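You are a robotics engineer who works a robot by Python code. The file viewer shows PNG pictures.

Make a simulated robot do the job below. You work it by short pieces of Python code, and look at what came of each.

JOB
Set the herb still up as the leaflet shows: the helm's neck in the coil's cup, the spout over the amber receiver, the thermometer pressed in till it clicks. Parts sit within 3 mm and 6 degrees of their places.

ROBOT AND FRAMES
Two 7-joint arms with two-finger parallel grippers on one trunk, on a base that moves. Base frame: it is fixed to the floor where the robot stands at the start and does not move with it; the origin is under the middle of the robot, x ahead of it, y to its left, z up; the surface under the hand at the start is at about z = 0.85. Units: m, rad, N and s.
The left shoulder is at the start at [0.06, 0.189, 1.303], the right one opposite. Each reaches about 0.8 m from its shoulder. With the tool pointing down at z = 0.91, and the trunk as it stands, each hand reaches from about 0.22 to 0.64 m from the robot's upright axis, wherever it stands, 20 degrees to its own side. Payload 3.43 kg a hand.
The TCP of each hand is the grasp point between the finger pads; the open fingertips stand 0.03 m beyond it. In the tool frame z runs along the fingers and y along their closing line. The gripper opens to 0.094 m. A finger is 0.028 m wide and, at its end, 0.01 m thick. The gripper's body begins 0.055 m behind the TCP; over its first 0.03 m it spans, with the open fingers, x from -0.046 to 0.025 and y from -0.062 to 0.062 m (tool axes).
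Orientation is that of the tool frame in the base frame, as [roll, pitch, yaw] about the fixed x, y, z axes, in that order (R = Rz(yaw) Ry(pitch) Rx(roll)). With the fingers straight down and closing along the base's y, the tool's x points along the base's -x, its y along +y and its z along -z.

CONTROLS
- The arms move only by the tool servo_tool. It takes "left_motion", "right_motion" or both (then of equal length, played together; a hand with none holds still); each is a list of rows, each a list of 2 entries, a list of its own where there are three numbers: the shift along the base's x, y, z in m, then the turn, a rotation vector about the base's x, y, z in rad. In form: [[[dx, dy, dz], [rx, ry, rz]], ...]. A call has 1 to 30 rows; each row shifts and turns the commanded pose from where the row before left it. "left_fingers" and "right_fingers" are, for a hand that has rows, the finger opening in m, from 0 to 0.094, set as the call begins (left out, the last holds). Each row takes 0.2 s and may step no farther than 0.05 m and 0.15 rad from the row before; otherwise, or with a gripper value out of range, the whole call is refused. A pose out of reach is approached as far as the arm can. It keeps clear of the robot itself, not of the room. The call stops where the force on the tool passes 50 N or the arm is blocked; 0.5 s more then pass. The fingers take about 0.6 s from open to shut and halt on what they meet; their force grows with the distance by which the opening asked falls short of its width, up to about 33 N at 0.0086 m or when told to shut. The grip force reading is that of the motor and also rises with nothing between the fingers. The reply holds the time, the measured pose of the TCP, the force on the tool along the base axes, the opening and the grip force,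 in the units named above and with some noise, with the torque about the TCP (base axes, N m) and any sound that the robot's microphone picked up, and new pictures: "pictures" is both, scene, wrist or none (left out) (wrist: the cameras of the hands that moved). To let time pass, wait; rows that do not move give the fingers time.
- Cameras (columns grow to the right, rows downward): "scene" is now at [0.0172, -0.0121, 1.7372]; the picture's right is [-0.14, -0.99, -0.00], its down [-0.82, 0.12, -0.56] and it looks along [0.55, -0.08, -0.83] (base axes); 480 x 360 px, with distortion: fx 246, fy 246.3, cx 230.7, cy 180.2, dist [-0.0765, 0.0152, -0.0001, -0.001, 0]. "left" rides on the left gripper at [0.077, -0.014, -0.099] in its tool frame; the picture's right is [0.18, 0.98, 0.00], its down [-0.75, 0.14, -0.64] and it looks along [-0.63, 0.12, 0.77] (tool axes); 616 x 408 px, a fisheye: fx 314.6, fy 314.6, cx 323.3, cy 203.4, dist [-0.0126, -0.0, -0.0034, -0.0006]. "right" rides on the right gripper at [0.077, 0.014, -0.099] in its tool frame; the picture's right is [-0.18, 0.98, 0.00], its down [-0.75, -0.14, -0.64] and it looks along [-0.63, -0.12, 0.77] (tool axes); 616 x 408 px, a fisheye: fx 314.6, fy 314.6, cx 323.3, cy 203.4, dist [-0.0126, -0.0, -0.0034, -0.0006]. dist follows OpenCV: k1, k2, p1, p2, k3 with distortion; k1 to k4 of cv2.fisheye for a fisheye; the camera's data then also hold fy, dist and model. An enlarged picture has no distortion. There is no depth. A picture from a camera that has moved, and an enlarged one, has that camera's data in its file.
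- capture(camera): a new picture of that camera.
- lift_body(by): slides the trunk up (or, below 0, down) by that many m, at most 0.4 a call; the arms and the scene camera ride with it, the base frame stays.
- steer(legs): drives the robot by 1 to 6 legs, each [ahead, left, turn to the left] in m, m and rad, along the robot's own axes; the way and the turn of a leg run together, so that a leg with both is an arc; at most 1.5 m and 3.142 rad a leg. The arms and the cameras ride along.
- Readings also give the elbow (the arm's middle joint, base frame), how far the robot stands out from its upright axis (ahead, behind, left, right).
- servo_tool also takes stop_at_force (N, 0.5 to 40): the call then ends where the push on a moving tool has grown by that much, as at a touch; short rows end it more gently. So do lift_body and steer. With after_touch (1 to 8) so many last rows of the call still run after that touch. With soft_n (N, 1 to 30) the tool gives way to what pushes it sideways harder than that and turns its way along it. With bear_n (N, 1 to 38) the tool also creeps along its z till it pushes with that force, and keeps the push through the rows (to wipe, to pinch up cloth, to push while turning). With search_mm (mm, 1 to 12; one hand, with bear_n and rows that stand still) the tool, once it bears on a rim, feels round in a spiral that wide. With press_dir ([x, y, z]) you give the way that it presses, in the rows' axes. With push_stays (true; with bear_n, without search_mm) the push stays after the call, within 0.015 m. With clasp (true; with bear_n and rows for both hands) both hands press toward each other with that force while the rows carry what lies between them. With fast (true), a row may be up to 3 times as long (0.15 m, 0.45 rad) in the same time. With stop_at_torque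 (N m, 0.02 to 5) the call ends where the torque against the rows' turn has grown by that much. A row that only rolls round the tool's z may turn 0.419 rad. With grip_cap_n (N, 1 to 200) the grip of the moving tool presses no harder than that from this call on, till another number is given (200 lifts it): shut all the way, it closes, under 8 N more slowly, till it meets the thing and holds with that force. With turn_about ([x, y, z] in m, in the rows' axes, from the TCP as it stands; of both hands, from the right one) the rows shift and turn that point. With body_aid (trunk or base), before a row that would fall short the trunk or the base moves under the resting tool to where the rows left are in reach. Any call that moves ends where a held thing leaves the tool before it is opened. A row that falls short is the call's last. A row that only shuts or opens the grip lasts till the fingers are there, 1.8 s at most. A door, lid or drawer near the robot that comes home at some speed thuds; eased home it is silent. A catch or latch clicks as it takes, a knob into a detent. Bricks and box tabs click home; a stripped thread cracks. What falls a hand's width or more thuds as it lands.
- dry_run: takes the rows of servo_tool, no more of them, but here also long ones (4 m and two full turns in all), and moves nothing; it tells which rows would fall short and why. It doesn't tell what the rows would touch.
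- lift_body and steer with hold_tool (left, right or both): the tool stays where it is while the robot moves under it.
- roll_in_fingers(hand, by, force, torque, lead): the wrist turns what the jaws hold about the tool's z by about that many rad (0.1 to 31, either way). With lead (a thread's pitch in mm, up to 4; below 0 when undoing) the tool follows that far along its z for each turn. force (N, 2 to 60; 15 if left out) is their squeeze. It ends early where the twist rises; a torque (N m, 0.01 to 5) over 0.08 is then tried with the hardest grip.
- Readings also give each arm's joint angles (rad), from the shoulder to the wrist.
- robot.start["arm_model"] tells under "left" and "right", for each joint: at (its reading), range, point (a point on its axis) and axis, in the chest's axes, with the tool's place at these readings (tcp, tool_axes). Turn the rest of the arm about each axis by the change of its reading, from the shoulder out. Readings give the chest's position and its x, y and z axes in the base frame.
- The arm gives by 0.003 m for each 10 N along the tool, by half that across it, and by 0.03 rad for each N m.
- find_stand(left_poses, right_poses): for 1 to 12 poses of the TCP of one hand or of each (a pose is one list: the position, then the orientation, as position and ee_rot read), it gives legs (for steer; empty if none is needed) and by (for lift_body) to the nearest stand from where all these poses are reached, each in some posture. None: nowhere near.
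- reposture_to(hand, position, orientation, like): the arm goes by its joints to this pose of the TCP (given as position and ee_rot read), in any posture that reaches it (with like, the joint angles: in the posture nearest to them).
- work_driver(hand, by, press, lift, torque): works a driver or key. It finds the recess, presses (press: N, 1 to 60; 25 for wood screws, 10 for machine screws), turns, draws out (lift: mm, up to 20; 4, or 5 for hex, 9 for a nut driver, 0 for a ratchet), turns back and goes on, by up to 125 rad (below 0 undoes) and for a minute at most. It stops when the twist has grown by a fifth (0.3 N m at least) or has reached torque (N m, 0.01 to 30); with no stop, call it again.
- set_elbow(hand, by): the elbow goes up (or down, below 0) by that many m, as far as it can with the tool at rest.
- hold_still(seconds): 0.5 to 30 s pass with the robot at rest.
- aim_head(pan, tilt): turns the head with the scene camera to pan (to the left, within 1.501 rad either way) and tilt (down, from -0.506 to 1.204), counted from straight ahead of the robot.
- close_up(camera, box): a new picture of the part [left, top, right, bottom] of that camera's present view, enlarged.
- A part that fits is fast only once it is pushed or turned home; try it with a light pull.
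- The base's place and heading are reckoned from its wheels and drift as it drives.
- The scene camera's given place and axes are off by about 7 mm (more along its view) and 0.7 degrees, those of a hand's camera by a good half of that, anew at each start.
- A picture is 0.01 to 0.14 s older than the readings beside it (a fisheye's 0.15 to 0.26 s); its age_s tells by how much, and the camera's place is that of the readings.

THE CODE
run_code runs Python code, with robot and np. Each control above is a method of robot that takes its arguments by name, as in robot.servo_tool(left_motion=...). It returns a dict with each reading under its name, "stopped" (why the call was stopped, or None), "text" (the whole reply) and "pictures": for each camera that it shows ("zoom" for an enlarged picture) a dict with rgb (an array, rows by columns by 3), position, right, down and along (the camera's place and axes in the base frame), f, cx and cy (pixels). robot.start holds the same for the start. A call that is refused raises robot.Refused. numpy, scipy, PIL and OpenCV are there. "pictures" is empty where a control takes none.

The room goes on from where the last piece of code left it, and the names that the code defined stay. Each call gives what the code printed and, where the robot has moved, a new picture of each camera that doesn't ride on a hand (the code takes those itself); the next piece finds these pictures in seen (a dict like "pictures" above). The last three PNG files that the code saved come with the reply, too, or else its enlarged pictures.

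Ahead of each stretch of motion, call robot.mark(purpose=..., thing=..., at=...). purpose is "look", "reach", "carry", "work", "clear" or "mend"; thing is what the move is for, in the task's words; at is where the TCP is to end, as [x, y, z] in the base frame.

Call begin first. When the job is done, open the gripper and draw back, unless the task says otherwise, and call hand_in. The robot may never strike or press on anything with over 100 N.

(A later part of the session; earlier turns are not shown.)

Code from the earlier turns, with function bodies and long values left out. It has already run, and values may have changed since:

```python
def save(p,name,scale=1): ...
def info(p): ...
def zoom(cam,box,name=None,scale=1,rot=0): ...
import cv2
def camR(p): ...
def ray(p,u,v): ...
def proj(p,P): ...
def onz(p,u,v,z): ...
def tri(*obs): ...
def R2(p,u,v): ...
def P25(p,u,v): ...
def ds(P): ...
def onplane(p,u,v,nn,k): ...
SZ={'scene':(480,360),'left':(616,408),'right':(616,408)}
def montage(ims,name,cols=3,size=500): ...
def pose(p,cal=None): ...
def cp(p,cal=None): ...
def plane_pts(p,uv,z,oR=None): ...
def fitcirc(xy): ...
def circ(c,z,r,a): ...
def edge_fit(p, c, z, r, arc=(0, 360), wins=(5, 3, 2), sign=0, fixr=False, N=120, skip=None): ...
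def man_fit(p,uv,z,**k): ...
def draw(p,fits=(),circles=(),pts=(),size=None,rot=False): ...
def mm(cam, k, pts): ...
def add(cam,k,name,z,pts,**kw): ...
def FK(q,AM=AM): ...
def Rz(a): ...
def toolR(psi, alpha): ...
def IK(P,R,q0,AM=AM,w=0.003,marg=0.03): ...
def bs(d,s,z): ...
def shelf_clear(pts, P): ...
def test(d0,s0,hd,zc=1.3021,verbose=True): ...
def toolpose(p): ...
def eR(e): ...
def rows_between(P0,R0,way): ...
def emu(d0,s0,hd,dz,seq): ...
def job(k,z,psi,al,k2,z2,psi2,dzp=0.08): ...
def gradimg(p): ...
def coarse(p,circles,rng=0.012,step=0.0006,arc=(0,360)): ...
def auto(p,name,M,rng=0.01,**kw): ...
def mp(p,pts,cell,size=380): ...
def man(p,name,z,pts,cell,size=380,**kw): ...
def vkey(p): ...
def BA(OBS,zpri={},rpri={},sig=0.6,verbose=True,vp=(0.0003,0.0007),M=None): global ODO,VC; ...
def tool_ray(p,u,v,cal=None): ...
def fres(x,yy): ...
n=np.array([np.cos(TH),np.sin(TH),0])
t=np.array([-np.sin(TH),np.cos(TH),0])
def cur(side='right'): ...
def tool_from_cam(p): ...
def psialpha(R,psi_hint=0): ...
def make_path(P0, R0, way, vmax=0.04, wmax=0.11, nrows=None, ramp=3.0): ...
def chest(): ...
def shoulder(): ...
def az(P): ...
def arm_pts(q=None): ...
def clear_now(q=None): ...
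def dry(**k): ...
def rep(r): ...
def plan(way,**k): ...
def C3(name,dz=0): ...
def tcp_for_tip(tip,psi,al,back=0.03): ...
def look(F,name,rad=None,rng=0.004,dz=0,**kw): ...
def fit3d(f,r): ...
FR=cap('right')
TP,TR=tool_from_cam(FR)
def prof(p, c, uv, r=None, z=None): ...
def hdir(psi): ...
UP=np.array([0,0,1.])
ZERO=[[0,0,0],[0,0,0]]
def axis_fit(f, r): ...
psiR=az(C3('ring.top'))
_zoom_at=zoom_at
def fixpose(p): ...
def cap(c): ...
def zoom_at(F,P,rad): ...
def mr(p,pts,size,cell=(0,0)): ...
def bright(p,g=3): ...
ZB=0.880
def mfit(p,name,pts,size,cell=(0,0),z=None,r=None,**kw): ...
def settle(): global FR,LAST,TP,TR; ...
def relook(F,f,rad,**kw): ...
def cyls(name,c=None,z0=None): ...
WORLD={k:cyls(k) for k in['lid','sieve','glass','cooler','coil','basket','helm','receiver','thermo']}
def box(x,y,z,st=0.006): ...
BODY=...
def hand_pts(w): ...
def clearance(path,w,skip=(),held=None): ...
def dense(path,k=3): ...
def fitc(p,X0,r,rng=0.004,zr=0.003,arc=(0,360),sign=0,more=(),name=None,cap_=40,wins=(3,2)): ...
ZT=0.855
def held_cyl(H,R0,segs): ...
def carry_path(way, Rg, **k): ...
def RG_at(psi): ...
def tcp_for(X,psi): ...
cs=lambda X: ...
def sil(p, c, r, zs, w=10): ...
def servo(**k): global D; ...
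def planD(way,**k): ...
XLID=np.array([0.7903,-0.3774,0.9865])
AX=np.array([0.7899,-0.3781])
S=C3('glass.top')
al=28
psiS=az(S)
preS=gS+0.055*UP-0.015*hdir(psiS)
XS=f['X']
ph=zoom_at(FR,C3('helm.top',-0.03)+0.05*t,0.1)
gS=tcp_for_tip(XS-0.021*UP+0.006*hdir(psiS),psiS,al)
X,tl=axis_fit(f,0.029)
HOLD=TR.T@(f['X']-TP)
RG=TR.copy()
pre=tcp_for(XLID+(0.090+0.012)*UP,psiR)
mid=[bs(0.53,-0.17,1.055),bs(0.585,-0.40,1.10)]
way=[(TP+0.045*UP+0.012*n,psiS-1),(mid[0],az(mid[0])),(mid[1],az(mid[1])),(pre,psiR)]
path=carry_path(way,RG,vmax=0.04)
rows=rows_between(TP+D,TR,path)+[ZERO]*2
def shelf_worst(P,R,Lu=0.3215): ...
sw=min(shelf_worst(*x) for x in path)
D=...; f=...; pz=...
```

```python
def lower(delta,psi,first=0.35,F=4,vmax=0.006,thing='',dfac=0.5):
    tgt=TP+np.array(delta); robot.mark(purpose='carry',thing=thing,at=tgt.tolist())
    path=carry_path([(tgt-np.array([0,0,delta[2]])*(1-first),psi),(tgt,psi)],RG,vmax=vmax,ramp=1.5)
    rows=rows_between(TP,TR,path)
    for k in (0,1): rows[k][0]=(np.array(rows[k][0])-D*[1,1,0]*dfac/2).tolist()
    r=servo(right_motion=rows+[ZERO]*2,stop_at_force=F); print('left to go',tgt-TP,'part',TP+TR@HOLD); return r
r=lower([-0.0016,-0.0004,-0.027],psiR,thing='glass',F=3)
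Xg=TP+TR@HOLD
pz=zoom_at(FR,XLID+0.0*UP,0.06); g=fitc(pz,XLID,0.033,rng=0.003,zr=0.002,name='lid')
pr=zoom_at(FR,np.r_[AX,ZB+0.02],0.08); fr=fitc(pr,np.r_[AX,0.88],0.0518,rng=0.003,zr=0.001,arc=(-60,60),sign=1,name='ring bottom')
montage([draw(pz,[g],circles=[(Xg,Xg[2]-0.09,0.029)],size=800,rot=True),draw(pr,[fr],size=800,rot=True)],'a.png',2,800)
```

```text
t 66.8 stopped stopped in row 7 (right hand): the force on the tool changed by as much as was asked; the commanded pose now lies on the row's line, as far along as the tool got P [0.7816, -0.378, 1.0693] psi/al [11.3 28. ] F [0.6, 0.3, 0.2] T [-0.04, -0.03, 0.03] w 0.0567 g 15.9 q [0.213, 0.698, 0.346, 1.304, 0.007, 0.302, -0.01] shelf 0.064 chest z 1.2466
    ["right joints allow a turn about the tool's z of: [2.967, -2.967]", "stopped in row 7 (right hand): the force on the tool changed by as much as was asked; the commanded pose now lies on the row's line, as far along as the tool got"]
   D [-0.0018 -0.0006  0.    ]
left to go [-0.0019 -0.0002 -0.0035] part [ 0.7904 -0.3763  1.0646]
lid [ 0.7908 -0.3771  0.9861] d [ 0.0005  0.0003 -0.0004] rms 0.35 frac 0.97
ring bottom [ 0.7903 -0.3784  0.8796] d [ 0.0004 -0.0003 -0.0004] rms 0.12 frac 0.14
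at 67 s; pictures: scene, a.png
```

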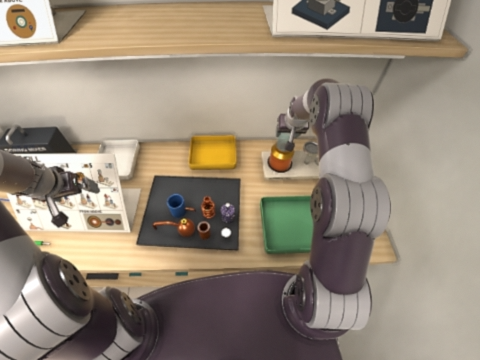

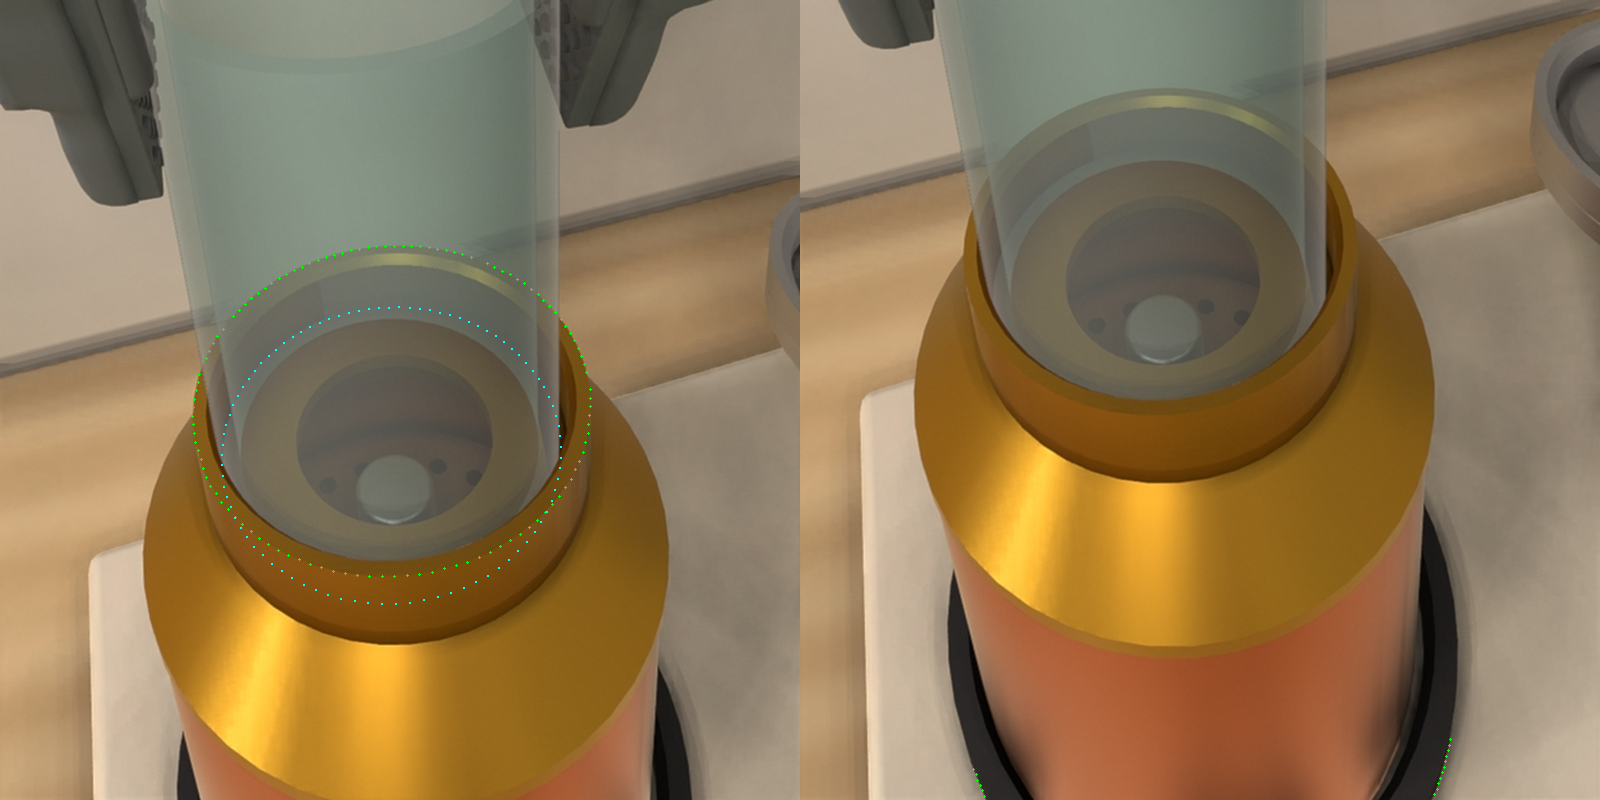

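```python
robot.mark(purpose='carry',thing='glass',at=(TP+[0,-0.0015,0]).tolist())
r=servo(right_motion=[[[0.0005,-0.0009,0],[0,0,0]],[[0.0003,-0.0005,0],[0,0,0]],ZERO,ZERO]); Xg=TP+TR@HOLD; print(Xg)
pz=zoom_at(FR,XLID+0.0*UP,0.06); g=fitc(pz,XLID,0.033,rng=0.003,zr=0.002,name='lid')
pr=zoom_at(FR,np.r_[AX,ZB+0.02],0.11); fr=fitc(pr,np.r_[AX,0.88],0.0518,rng=0.003,zr=0.001,arc=(-60,60),sign=1,name='ring bottom')
montage([draw(pz,[g],circles=[(Xg,Xg[2]-0.09,0.029)],size=700,rot=True),draw(pr,[fr],size=700,rot=True)],'a.png',2,700)
```

```text
t 67.7 stopped None P [0.7808, -0.3792, 1.069] psi/al [11.3 28. ] F [-0.4, -0.5, 0.3] T [-0.02, -0.03, 0.01] w 0.0567 g 15.7 q [0.216, 0.7, 0.346, 1.304, 0.016, 0.304, -0.021] shelf 0.064 chest z 1.2466
    ["right joints allow a turn about the tool's z of: [2.967, -2.967]"]
   D [-0.0002 -0.0008  0.0003]
[ 0.7896 -0.3775  1.0643]
lid [ 0.7898 -0.3765  0.9857] d [-0.0005  0.0009 -0.0008] rms 0.29 frac 0.98
ring bottom [ 0.789  -0.3775  0.88  ] d [-0.0009  0.0006 -0.    ] rms 0.11 frac 0.56
at 68 s; pictures: scene, a.png
```

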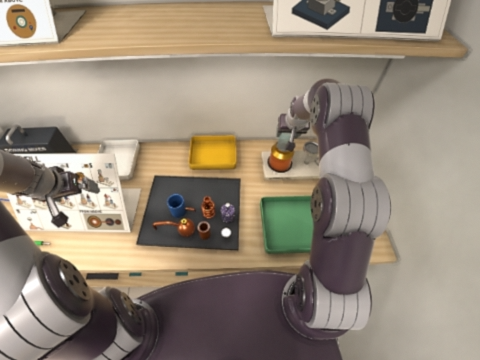

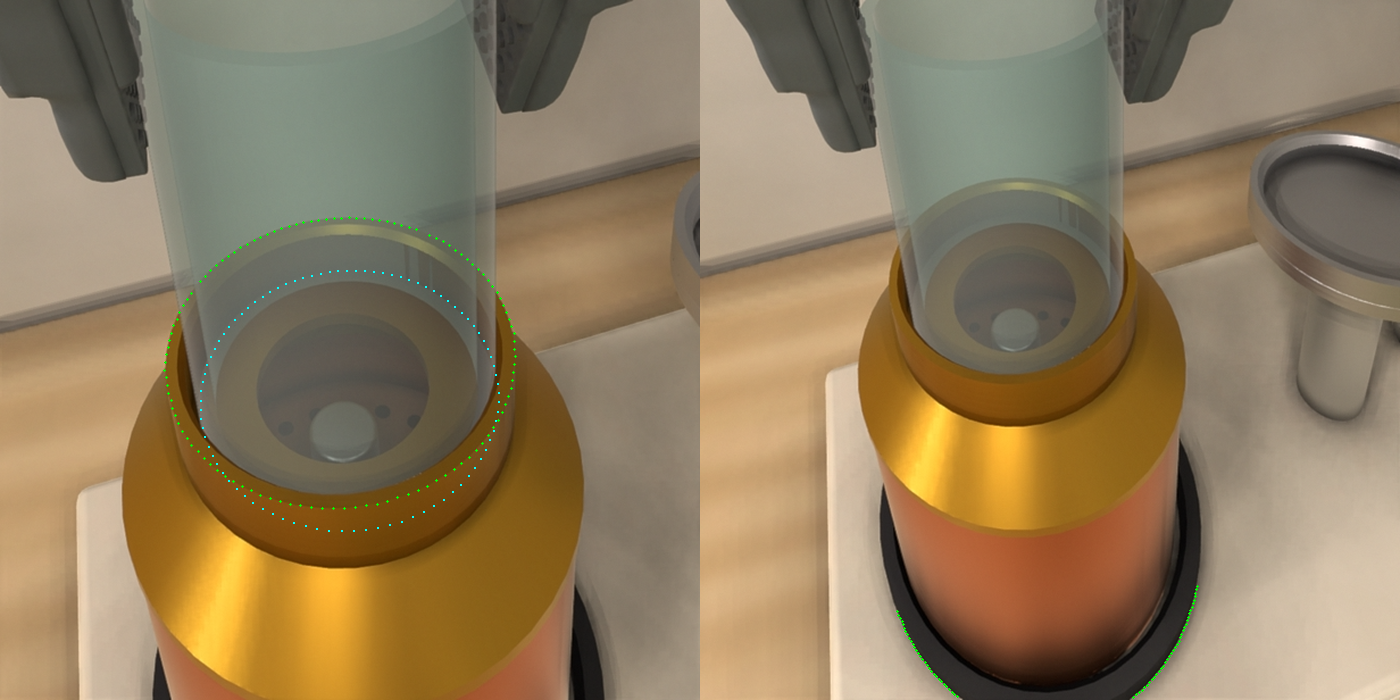

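```python
XG=np.array([0.7900,-0.3779,1.0645])
up=TP+0.03*UP-0.028*hdir(psiR)
robot.mark(purpose='clear',thing='glass',at=up.tolist())
r=servo(right_motion=[ZERO]+plan([(up,psiR,al+1)],vmax=0.02,ramp=1.5),right_fingers=0.076,grip_cap_n=200); D*=0.6
WORLD['glass']=cyls('glass',XG,XG[2]-0.09)
def rel_path(P0,R0,way,**k):
    # way: (P, dpsi, alpha) with dpsi counted from the arm's plane
    Rr=Rz(-np.radians(az(P0)))@R0
    return [(P,Rz(np.radians(az(P)))@R) for P,R in make_path(P0,Rr,way,**k)]
def tcp_for_pt(X,R,pt): return np.array(X)-R@np.array(pt)
CORN=np.array([0.014,0,0.03])
S=C3('basket.top'); al=46; psiS=az(S); gS=tcp_for_pt(S-0.015*UP,toolR(psiS,al),CORN); preS=gS+0.035*UP-0.012*hdir(psiS)
path=rel_path(TP+D,TR,[(bs(0.52,-0.47,1.075),0,36),(preS,0,al)],vmax=0.035); print(clearance(dense(path+[(gS,toolR(psiS,al))]),0.035,skip=['basket']))
rows=rows_between(TP+D,TR,path)+[ZERO]*2
pB=tcp_for_pt(XG+(0.008+0.0975-0.015)*UP,toolR(psiR,al),CORN); print('shelf at place',shelf_worst(pB,toolR(psiR,al)),ds(pB))
p2=rel_path(gS,toolR(psiS,al),[(gS+0.05*UP+0.005*hdir(psiS),0,al),(bs(0.52,-0.48,1.15),0,al),(pB,0,al)],vmax=0.05,nrows=12)
print(len(rows),dry(right_motion=rows_between(TP+D,TR,path+[(gS,toolR(psiS,al))]+p2+[(pB-0.1*UP,toolR(psiR,al))])))
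```

```text
t 69.4 stopped None P [0.7551, -0.3864, 1.1004] psi/al [11.2 28.7] F [0.1, -0.3, 0.3] T [-0.04, 0.0, 0.02] w 0.0765 g 0.0 q [0.22, 0.545, 0.379, 1.442, 0.023, 0.272, -0.03] shelf 0.064 chest z 1.2466
    ["right joints allow a turn about the tool's z of: [2.967, -2.967]"]
   D [-0.002   0.0009 -0.0011]
{('glass', 'fing'): 0.008}
shelf at place 0.047 [ 0.6452 -0.5781  1.1859]
15 every row is in reach
at 69 s; pictures: scene
```

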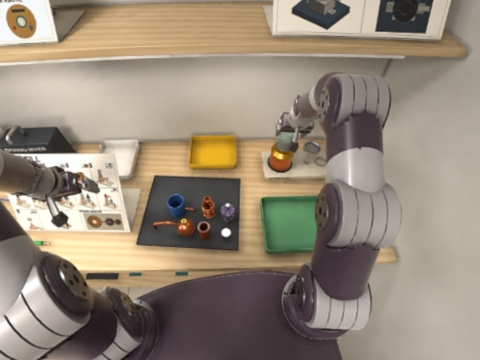

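```python
path=rel_path(TP+D,TR,[(TP-0.05*hdir(psiR)+0.015*t,0,32),(bs(0.49,-0.46,1.06),0,39),(preS,0,al)],vmax=0.035)
print([clearance(dense(path),w) for w in(0.076,0.035)])
rows=rows_between(TP+D,TR,path)+[ZERO]*2; tx=dry(right_motion=rows+[[(gS-preS).tolist(),[0,0,0]]]); print(tx)
if tx.startswith('every'):
    robot.mark(purpose='reach',thing='herb basket',at=gS.tolist())
    r=servo(right_motion=rows,right_fingers=0.035); print(TP-preS); D*=0.6
    pz=zoom_at(FR,S-0.04*UP,0.07)
    draw(pz,circles=[(S,S[2],0.007),(S,S[2]-0.03,0.023)],size=1000,rot=True).save('a.png')
```

```text
[{('glass', 'fing'): 0.018}, {('glass', 'fing'): 0.008}]
every row is in reach
t 72.5 stopped None P [0.4837, -0.2478, 1.0021] psi/al [42.6 46.3] F [-0.4, -0.6, -0.4] T [-0.01, -0.01, 0.0] w 0.0352 g 0.0 q [-0.337, 0.253, 0.995, 1.995, 0.0, -0.909, 0.0] shelf 0.239 chest z 1.2451
    ["right joints allow a turn about the tool's z of: [2.967, -2.967]"]
   D [0.     0.0016 0.0016]
[-0.     -0.0016 -0.0016]
at 73 s; pictures: scene, a.png
```

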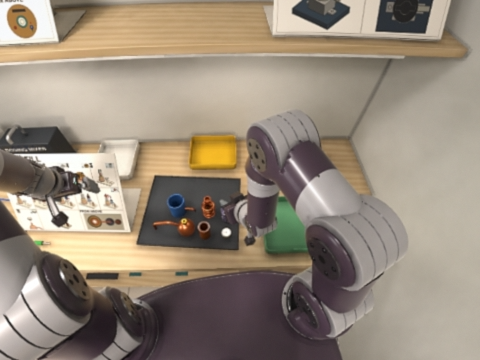

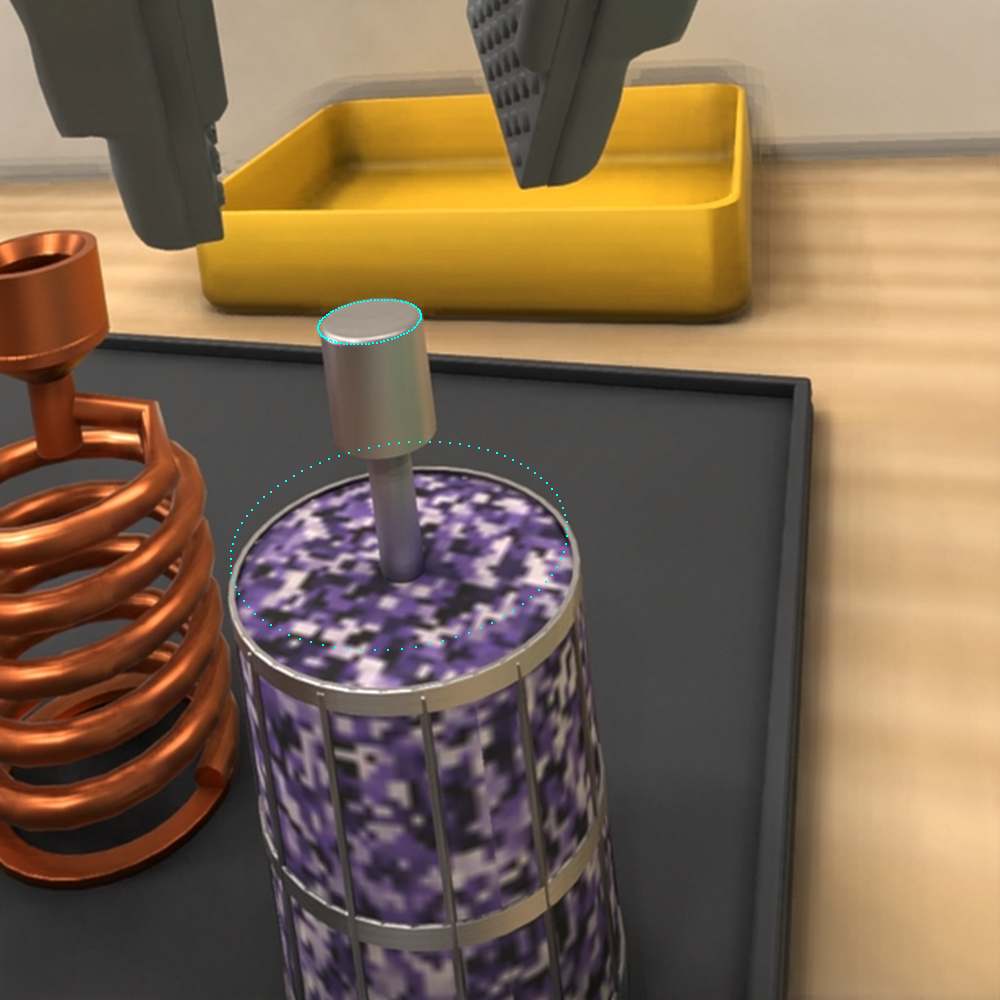

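```python
fk=man_fit(pz,mr(pz,[(229,595),(300,503),(440,467),(540,497),(581,565),(500,662),(380,693)],1000),S[2]-0.034,wins=(3,2))
for rr in(0.0235,0.024,0.0245): print(rr,fit3d(fk,rr),S)
print('knob sil',sil(pz,S,0.007,np.linspace(S[2]-0.013,S[2]-0.003,8)))
draw(pz,[fk],size=600,rot=True).save('b.png')
gS=tcp_for_pt(S-0.016*UP,toolR(psiS,al),CORN)
robot.mark(purpose='reach',thing='herb basket',at=gS.tolist())
r=servo(right_motion=planD([(gS,psiS,al)],vmax=0.013,ramp=2)); print(TP-gS)
r=servo(right_motion=[ZERO],right_fingers=0.0)
pz=zoom_at(FR,S-0.04*UP,0.07); draw(pz,circles=[(S,S[2],0.007),(S,S[2]-0.034,0.024)],size=1000,rot=True).save('a.png')
```

```text
0.0235 [ 0.5004 -0.2308  0.9183] [ 0.5013 -0.2301  0.9528]
0.024 [ 0.503  -0.2289  0.9163] [ 0.5013 -0.2301  0.9528]
0.0245 [ 0.5055 -0.2269  0.9142] [ 0.5013 -0.2301  0.9528]
lateral -0.0002 dr 0.0000
knob sil [ 0.5014 -0.2302]
t 74.0 stopped None P [0.4922, -0.2365, 0.9678] psi/al [42.4 45.9] F [-0.6, -0.1, -0.4] T [0.0, 0.0, -0.01] w 0.0352 g 0.1 q [-0.342, 0.387, 1.019, 1.861, 0.009, -0.927, -0.002] shelf 0.231 chest z 1.2451
    ["right joints allow a turn about the tool's z of: [2.967, -2.967]"]
   D [ 0.0003 -0.0016 -0.0001]
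[-0.0003  0.0016  0.0001]
t 74.5 stopped None P [0.4924, -0.2366, 0.9679] psi/al [42.6 45.8] F [0.1, -0.6, -0.4] T [0.02, 0.0, 0.0] w 0.0125 g 33.0 q [-0.342, 0.387, 1.018, 1.861, 0.009, -0.925, -0.003] shelf 0.23 chest z 1.2451
    ["right joints allow a turn about the tool's z of: [2.967, -2.967]"]
   D [ 0.0001 -0.0015 -0.0002]
at 75 s; pictures: scene, b.png, a.png
```

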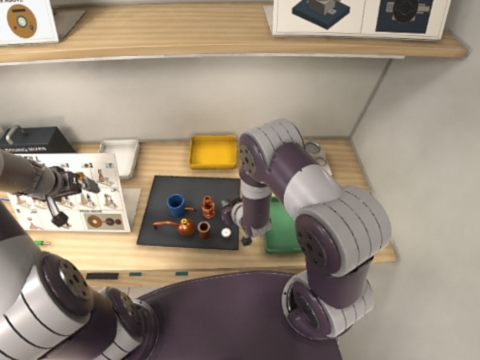

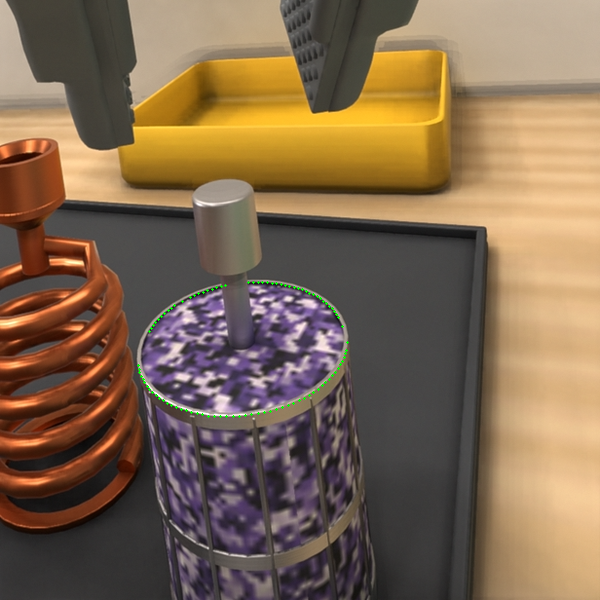

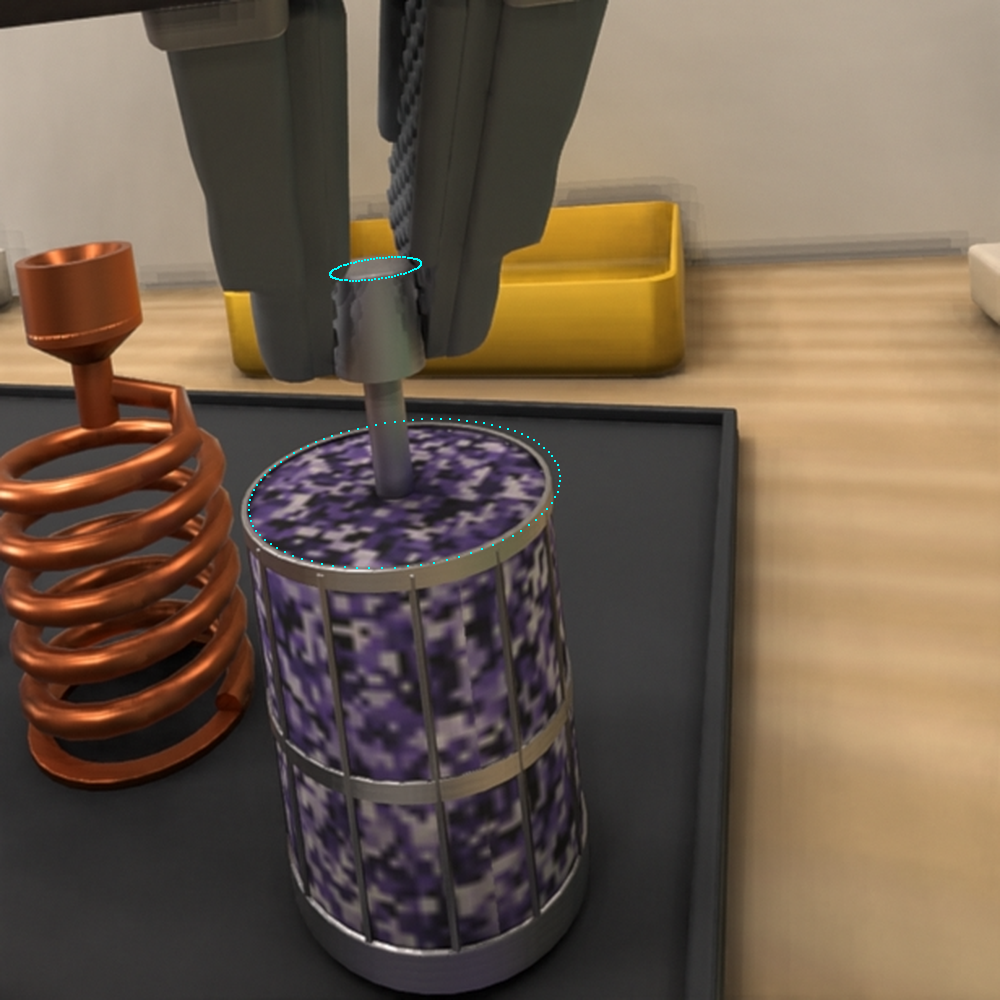

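```python
ft=man_fit(pz,mr(pz,[(242,515),(300,447),(430,422),(520,440),(554,485),(480,548),(350,571)],1000),S[2]-0.035,wins=(3,2)); Xt=fit3d(ft,0.0238); print('top',Xt,ft['frac'])
fbb=man_fit(pz,mr(pz,[(302,920),(350,975),(440,996),(530,965),(586,880)],1000),ZT,arc=(-70,70),wins=(4,2)); print('bottom',fit3d(fbb,0.024),fbb['c'],fbb['r'],fbb['frac'])
draw(pz,[ft,fbb],size=600,rot=True).save('b.png')
HOLD=TR.T@(Xt-TP); RG=TR.copy(); print(HOLD); del WORLD['basket']
HB=0.063
pre=tcp_for(XG+(HB+0.009)*UP,psiR); a_=psialpha(RG)[1]; E=toolR(*psialpha(RG)).T@RG
path=[(P,R@E) for P,R in rel_path(TP+D,TR@E.T,[(TP+0.04*UP+0.004*hdir(psiS),0,a_),(bs(0.49,-0.45,1.12),0,a_),(pre+0.004*UP-0.055*hdir(psiR)+0.025*t,0,a_),(pre,0,a_)],vmax=0.035)]
print(clearance(dense(path),0.014,held=held_cyl(HOLD,TR,[(0.024,-HB),(0.024,-0.03),(0.024,0)])),'shelf',min(shelf_worst(*x) for x in path))
rows=rows_between(TP+D,TR,path)+[ZERO]*2; tx=dry(right_motion=rows+[[[0,0,-0.1],[0,0,0]]]); print(len(rows),tx)
```

```text
top [ 0.501  -0.2288  0.9177] 0.575
bottom [ 0.5021 -0.2274  0.855 ] [ 0.5021 -0.2274] 0.023995779574109543 1.0
[ 0.0279 -0.      0.0433]
{('glass', 'held'): 0.009, ('tray', 'held'): 0.001} shelf 0.046
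18 every row is in reach
at 75 s; pictures: scene, b.png
```

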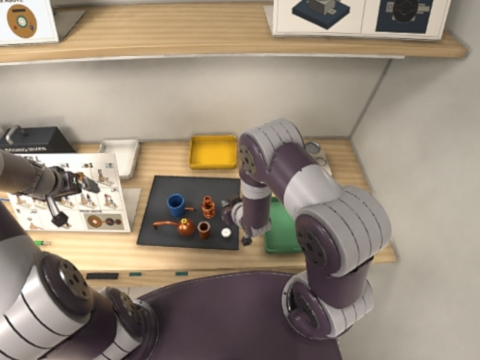

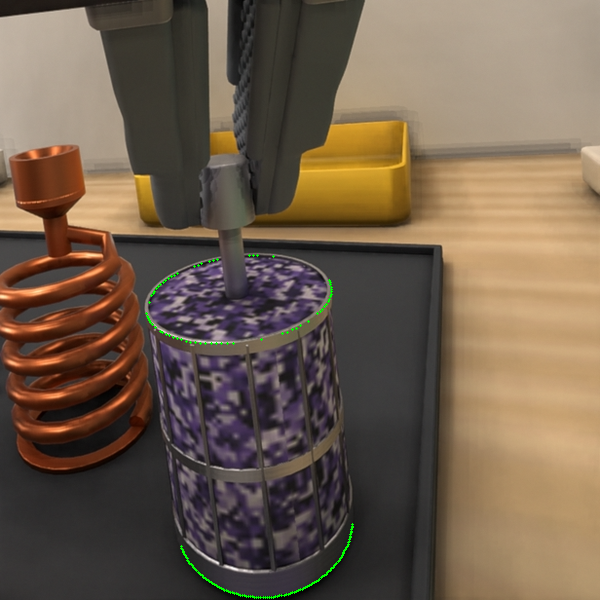

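```python
HOLD=TR.T@(fit3d(fbb,0.024)-TP)
pre=tcp_for(XG+0.011*UP,psiR)
path=[(P,R@E) for P,R in rel_path(TP+D,TR@E.T,[(TP+0.04*UP+0.004*hdir(psiS),0,a_),(bs(0.48,-0.44,1.125),0,a_),(pre+0.003*UP-0.065*hdir(psiR)+0.03*t,0,a_),(pre,0,a_)],vmax=0.035)]
print(clearance(dense(path),0.014,held=held_cyl(HOLD,TR,[(0.024,0),(0.024,0.03),(0.024,0.06)])),'shelf',min(shelf_worst(*x) for x in path))
rows=rows_between(TP+D,TR,path)+[ZERO]*2; tx=dry(right_motion=rows+[[[0,0,-0.1],[0,0,0]]]); print(len(rows),tx)
if tx.startswith('every'):
    robot.mark(purpose='carry',thing='herb basket',at=pre.tolist())
    r=servo(right_motion=rows); print(TP-pre); D*=0.6
    Xh=TP+TR@HOLD
    pz=zoom_at(FR,XG+0.025*UP,0.065); f=fitc(pz,Xh,0.024,rng=0.003,zr=0.002,arc=(-75,75),name='basket foot')
    g=fitc(pz,XG,0.029,rng=0.003,zr=0.002,arc=(-110,110),more=[(0,0.0255)],name='glass')
    draw(pz,[f,g],circles=[(Xh,Xh[2]+0.063,0.024)],size=1000,rot=True).save('a.png')
```

```text
{('glass', 'held'): 0.011, ('tray', 'held'): 0.002} shelf 0.046
18 every row is in reach
t 78.8 stopped None P [0.7774, -0.3797, 1.189] psi/al [11.1 45.7] F [-0.5, 0.3, -1.0] T [-0.03, -0.04, 0.01] w 0.0125 g 33.1 q [0.211, 0.384, 0.377, 1.538, -0.075, 0.042, 0.077] shelf 0.042 chest z 1.2483
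    ["right joints allow a turn about the tool's z of: [2.967, -5.76]"]
   D [-0.0005 -0.001  -0.0006]
[0.0005 0.001  0.0006]
basket foot [ 0.7893 -0.3776  1.0776] d [-0.0011 -0.0007  0.0016] rms 0.21 frac 1.00
glass [ 0.7911 -0.3785  1.0646] d [ 0.0011 -0.0006  0.0001] rms 0.34 frac 0.59
at 79 s; pictures: scene, a.png
```

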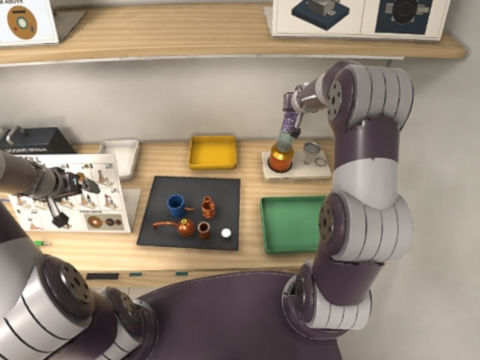

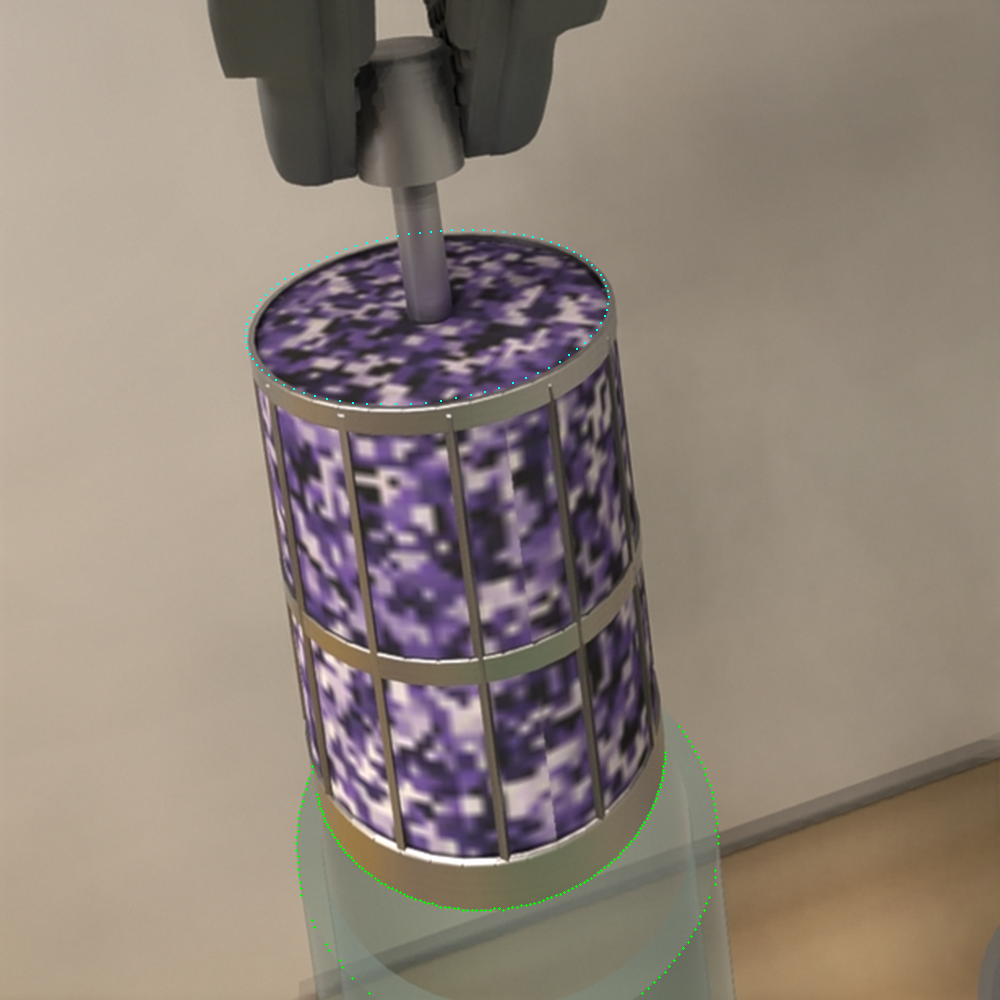

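```python
p2=zoom_at(FR,XG+0.004*UP-0.008*hdir(psiR),0.04)
f=fitc(p2,f['X'],0.024,rng=0.001,zr=0.002,arc=(-82,82),name='basket foot')
g=fitc(p2,g['X'],0.029,rng=0.002,zr=0.002,arc=(-115,115),more=[(0,0.0255)],name='glass',wins=(4,3))
gi=fitc(p2,g['X'],0.0255,rng=0.001,zr=0.002,arc=(-80,80),name='glass inner',wins=(4,3))
tp=fitc(pz,Xh+0.0625*UP,0.024,rng=0.001,zr=0.002,arc=(85,275),sign=1,name='basket top')
print(sil(pz,Xh,0.024,Xh[2]+np.linspace(0.0592,0.062,5)),sil(p2,Xh,0.024,Xh[2]+np.linspace(0.002,0.006,5)),sil(p2,g['X'],0.029,g['X'][2]-np.linspace(0.002,0.015,8)))
montage([draw(p2,[f,g,gi],size=900,rot=True),draw(pz,[tp],size=900,rot=True)],'a.png',2,900)
```

```text
basket foot [ 0.7891 -0.3776  1.0778] d [-0.0002  0.      0.0002] rms 0.21 frac 0.97
glass [ 0.7912 -0.3785  1.0646] d [ 0.  0. -0.] rms 0.30 frac 0.47
glass inner [ 0.7905 -0.3785  1.0653] d [-0.0006 -0.      0.0007] rms 0.31 frac 0.45
basket top [ 0.7941 -0.3771  1.1367] d [ 0.0038 -0.0002 -0.0018] rms 0.43 frac 0.89
lateral -0.0006 dr 0.0002
lateral -0.0018 dr -0.0010
lateral 0.0001 dr -0.0000
[ 0.7904 -0.3775] [ 0.7906 -0.3787] [ 0.7912 -0.3784]
at 79 s; pictures: a.png
```

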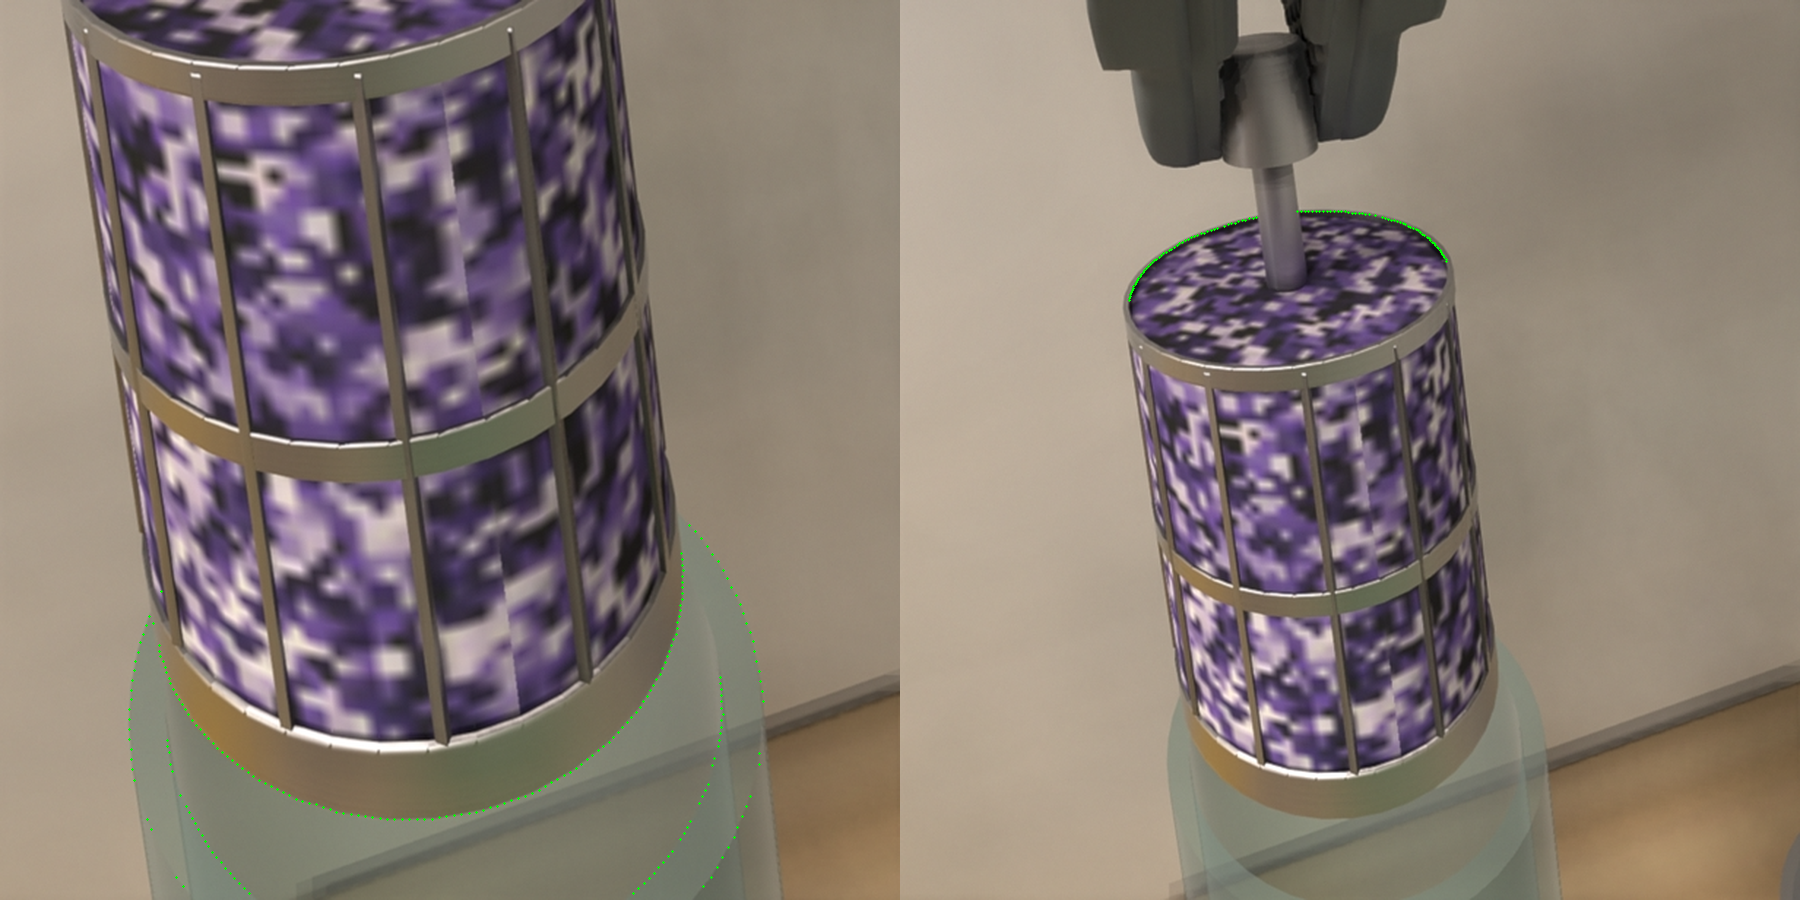

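```python
def zoom_at(F,P,rad):
    if F['cam']=='scene': return _zoom_at(F,P,rad)
    W,H=SZ[F['cam']]; P=np.array(P,float); pts=P+rad*np.r_[np.eye(3),-np.eye(3)]
    uv=proj(F,pts); l,tp=uv.min(0); r_,b=uv.max(0)
    pin=dict(F); pin.pop('model'); pin.update(f=1.,cx=0.,cy=0.); xy=proj(pin,pts); lo,hi=xy.min(0),xy.max(0)
    K=np.array([[F['f'],0,F['cx']],[0,F['fy'],F['cy']],[0,0,1.]])
    def cover(bx):
        c=np.array([[[u,v]] for u in np.linspace(bx[0],bx[2],5) for v in np.linspace(bx[1],bx[3],5)],float); q=cv2.fisheye.undistortPoints(c,K,np.array(F['dist'],float))[:,0]
        m=(q.min(0)+q.max(0))/2; h=(q.max(0)-q.min(0)).max()/2; return m-h,m+h
    bx=[np.clip(l,0,W-10),np.clip(tp,0,H-10),np.clip(r_,10,W),np.clip(b,10,H)]
    if tp<0:
        uc=(l+r_)/2; best=None
        for hw in np.arange(10,300,4):
            for bb in np.arange(8,max(9,b),4):
                cand=[max(0,uc-hw),0,min(W,uc+hw),bb]; a0,a1=cover(cand)
                if a0[1]<=lo[1] and a1[1]>=hi[1] and a0[0]<=lo[0] and a1[0]>=hi[0]: best=cand; break
            if best: break
        bx=best or [max(0,uc-250),0,min(W,uc+250),8]
    z=robot.close_up(camera=F['cam'],box=[float(x) for x in bx])['pictures']['zoom']; z['cam']=F['cam']; return fixpose(z)
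p2=zoom_at(FR,XG+0.002*UP,0.042)
f=fitc(p2,f['X'],0.024,rng=0.001,zr=0.002,arc=(-82,82),name='basket foot')
g=fitc(p2,g['X'],0.029,rng=0.002,zr=0.002,arc=(-115,115),more=[(0,0.0255)],name='glass',wins=(4,3))
gi=fitc(p2,g['X'],0.0255,rng=0.001,zr=0.002,arc=(-80,80),name='glass inner',wins=(4,3))
draw(p2,[f,g,gi],size=900,rot=True).save('a.png')
```

```text
basket foot [ 0.7894 -0.3776  1.0775] d [ 0.0003 -0.     -0.0003] rms 0.21 frac 0.98
glass [ 0.7912 -0.3785  1.0646] d [ 0. -0. -0.] rms 0.27 frac 0.84
glass inner [ 0.7905 -0.3785  1.0653] d [-0.0007 -0.      0.0007] rms 0.31 frac 0.91
at 79 s; pictures: a.png
```

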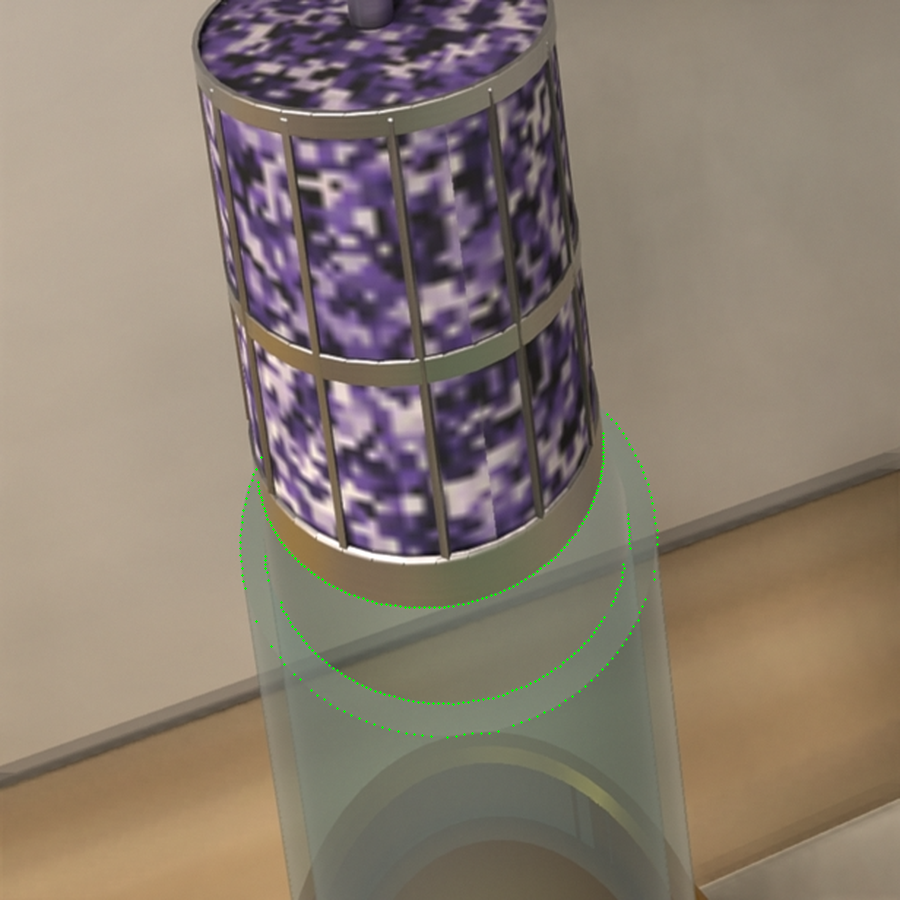

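```python
tx=dry(right_motion=[[[0.0013,-0.0009,-0.01],[0,0,0]],[[0,0,-0.096],[0,0,0]]]); print(tx)
HOLD=TR.T@(np.array([0.7895,-0.3776,1.0772])-TP); RG=TR.copy(); psiH=psialpha(TR)[0]
if tx.startswith('every'):
    r=lower([0.0013,-0.0009,-0.106],psiH,first=0.06,thing='herb basket',F=3,vmax=0.006)
    pz=zoom_at(FR,TP+TR@HOLD+0.05*UP,0.075); draw(pz,circles=[(XG,XG[2],0.029)],size=1000,rot=True).save('a.png')
```

```text
every row is in reach
t 83.9 stopped stopped in row 21 (right hand): the force on the tool changed by as much as was asked; the commanded pose now lies on the row's line, as far along as the tool got P [0.7777, -0.3808, 1.0874] psi/al [11.  45.9] F [-0.2, 0.6, 0.3] T [0.06, -0.06, -0.04] w 0.0125 g 33.3 q [0.213, 0.234, 1.199, 0.888, -0.244, 0.019, 0.244] shelf 0.118 chest z 1.2483
    ["right joints allow a turn about the tool's z of: [5.76, -5.76]", "stopped in row 21 (right hand): the force on the tool changed by as much as was asked; the commanded pose now lies on the row's line, as far along as the tool got"]
   D [ 0.0008 -0.0001  0.    ]
left to go [ 0.001   0.0002 -0.0044] part [ 0.7902 -0.3789  0.9756]
at 84 s; pictures: scene, a.png
```

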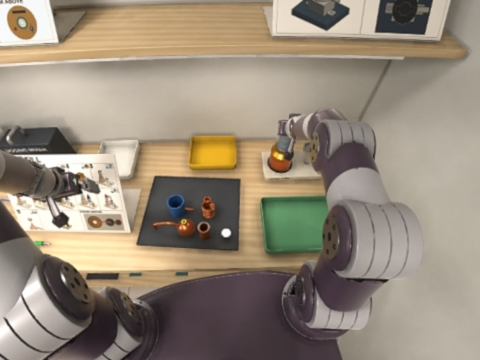

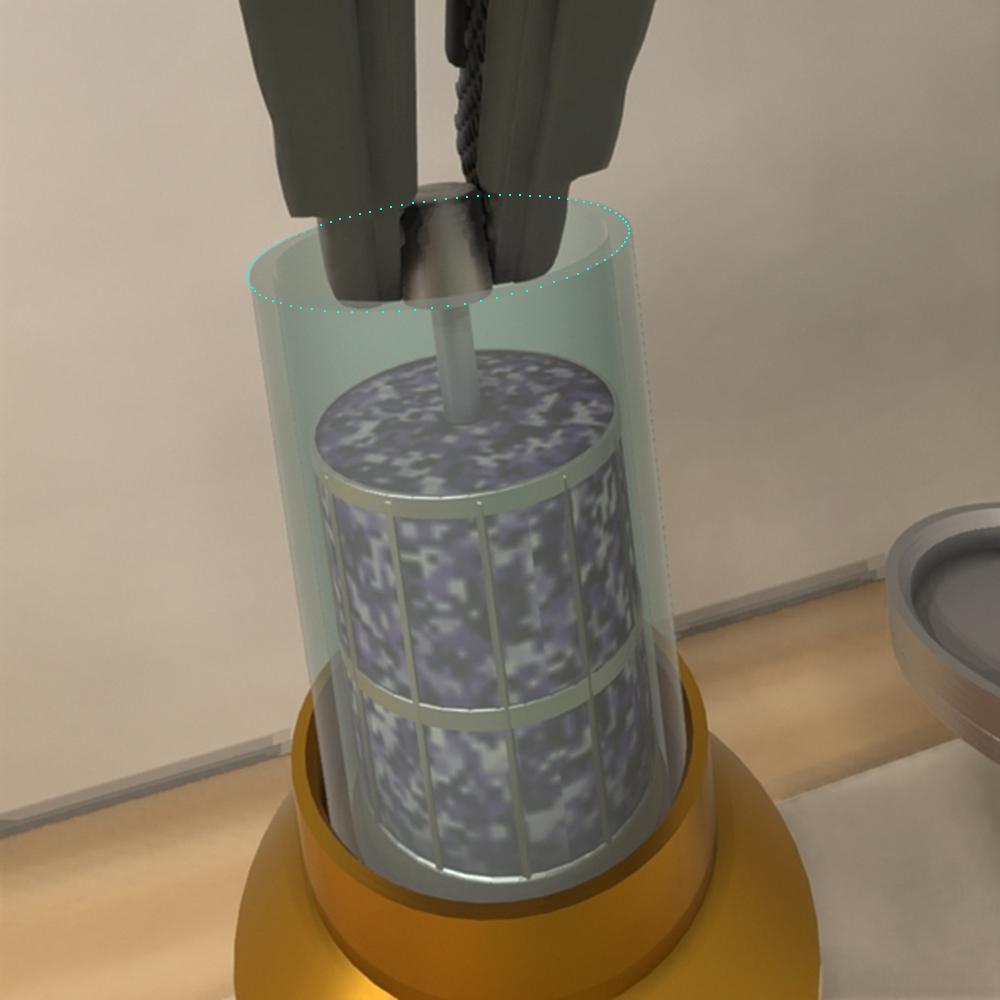

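```python
up=TP+0.032*UP-0.012*hdir(psiH)
robot.mark(purpose='clear',thing='herb basket',at=up.tolist())
rows=[ZERO]+plan([(TP+0.018*UP,psiH,45.9),(up,psiH,45.9)],vmax=0.012,ramp=1.5)+[ZERO]
r=servo(right_motion=rows,right_fingers=0.0195); D*=0.6
pz=zoom_at(FR,XG-0.025*UP,0.07)
g=fitc(pz,XG,0.029,rng=0.002,zr=0.002,more=[(0,0.0255)],name='glass',wins=(4,3)); Xg=g['X']
draw(pz,[g],circles=[(Xg,Xg[2]+0.0075,0.007),(Xg,Xg[2]-0.027,0.024)],size=1000,rot=True).save('a.png')
```

```text
t 86.2 stopped None P [0.7674, -0.3827, 1.12] psi/al [10.9 45.8] F [0.0, 0.2, 0.4] T [0.01, -0.02, 0.0] w 0.0193 g 0.0 q [0.213, 0.157, 1.101, 1.059, -0.208, 0.024, 0.208] shelf 0.101 chest z 1.2483
    ["right joints allow a turn about the tool's z of: [5.76, -5.76]"]
   D [-0.0006 -0.0005 -0.0006]
glass [ 0.7917 -0.3779  1.0651] d [0.0017 0.     0.0006] rms 0.40 frac 0.78
at 86 s; pictures: scene, a.png
```

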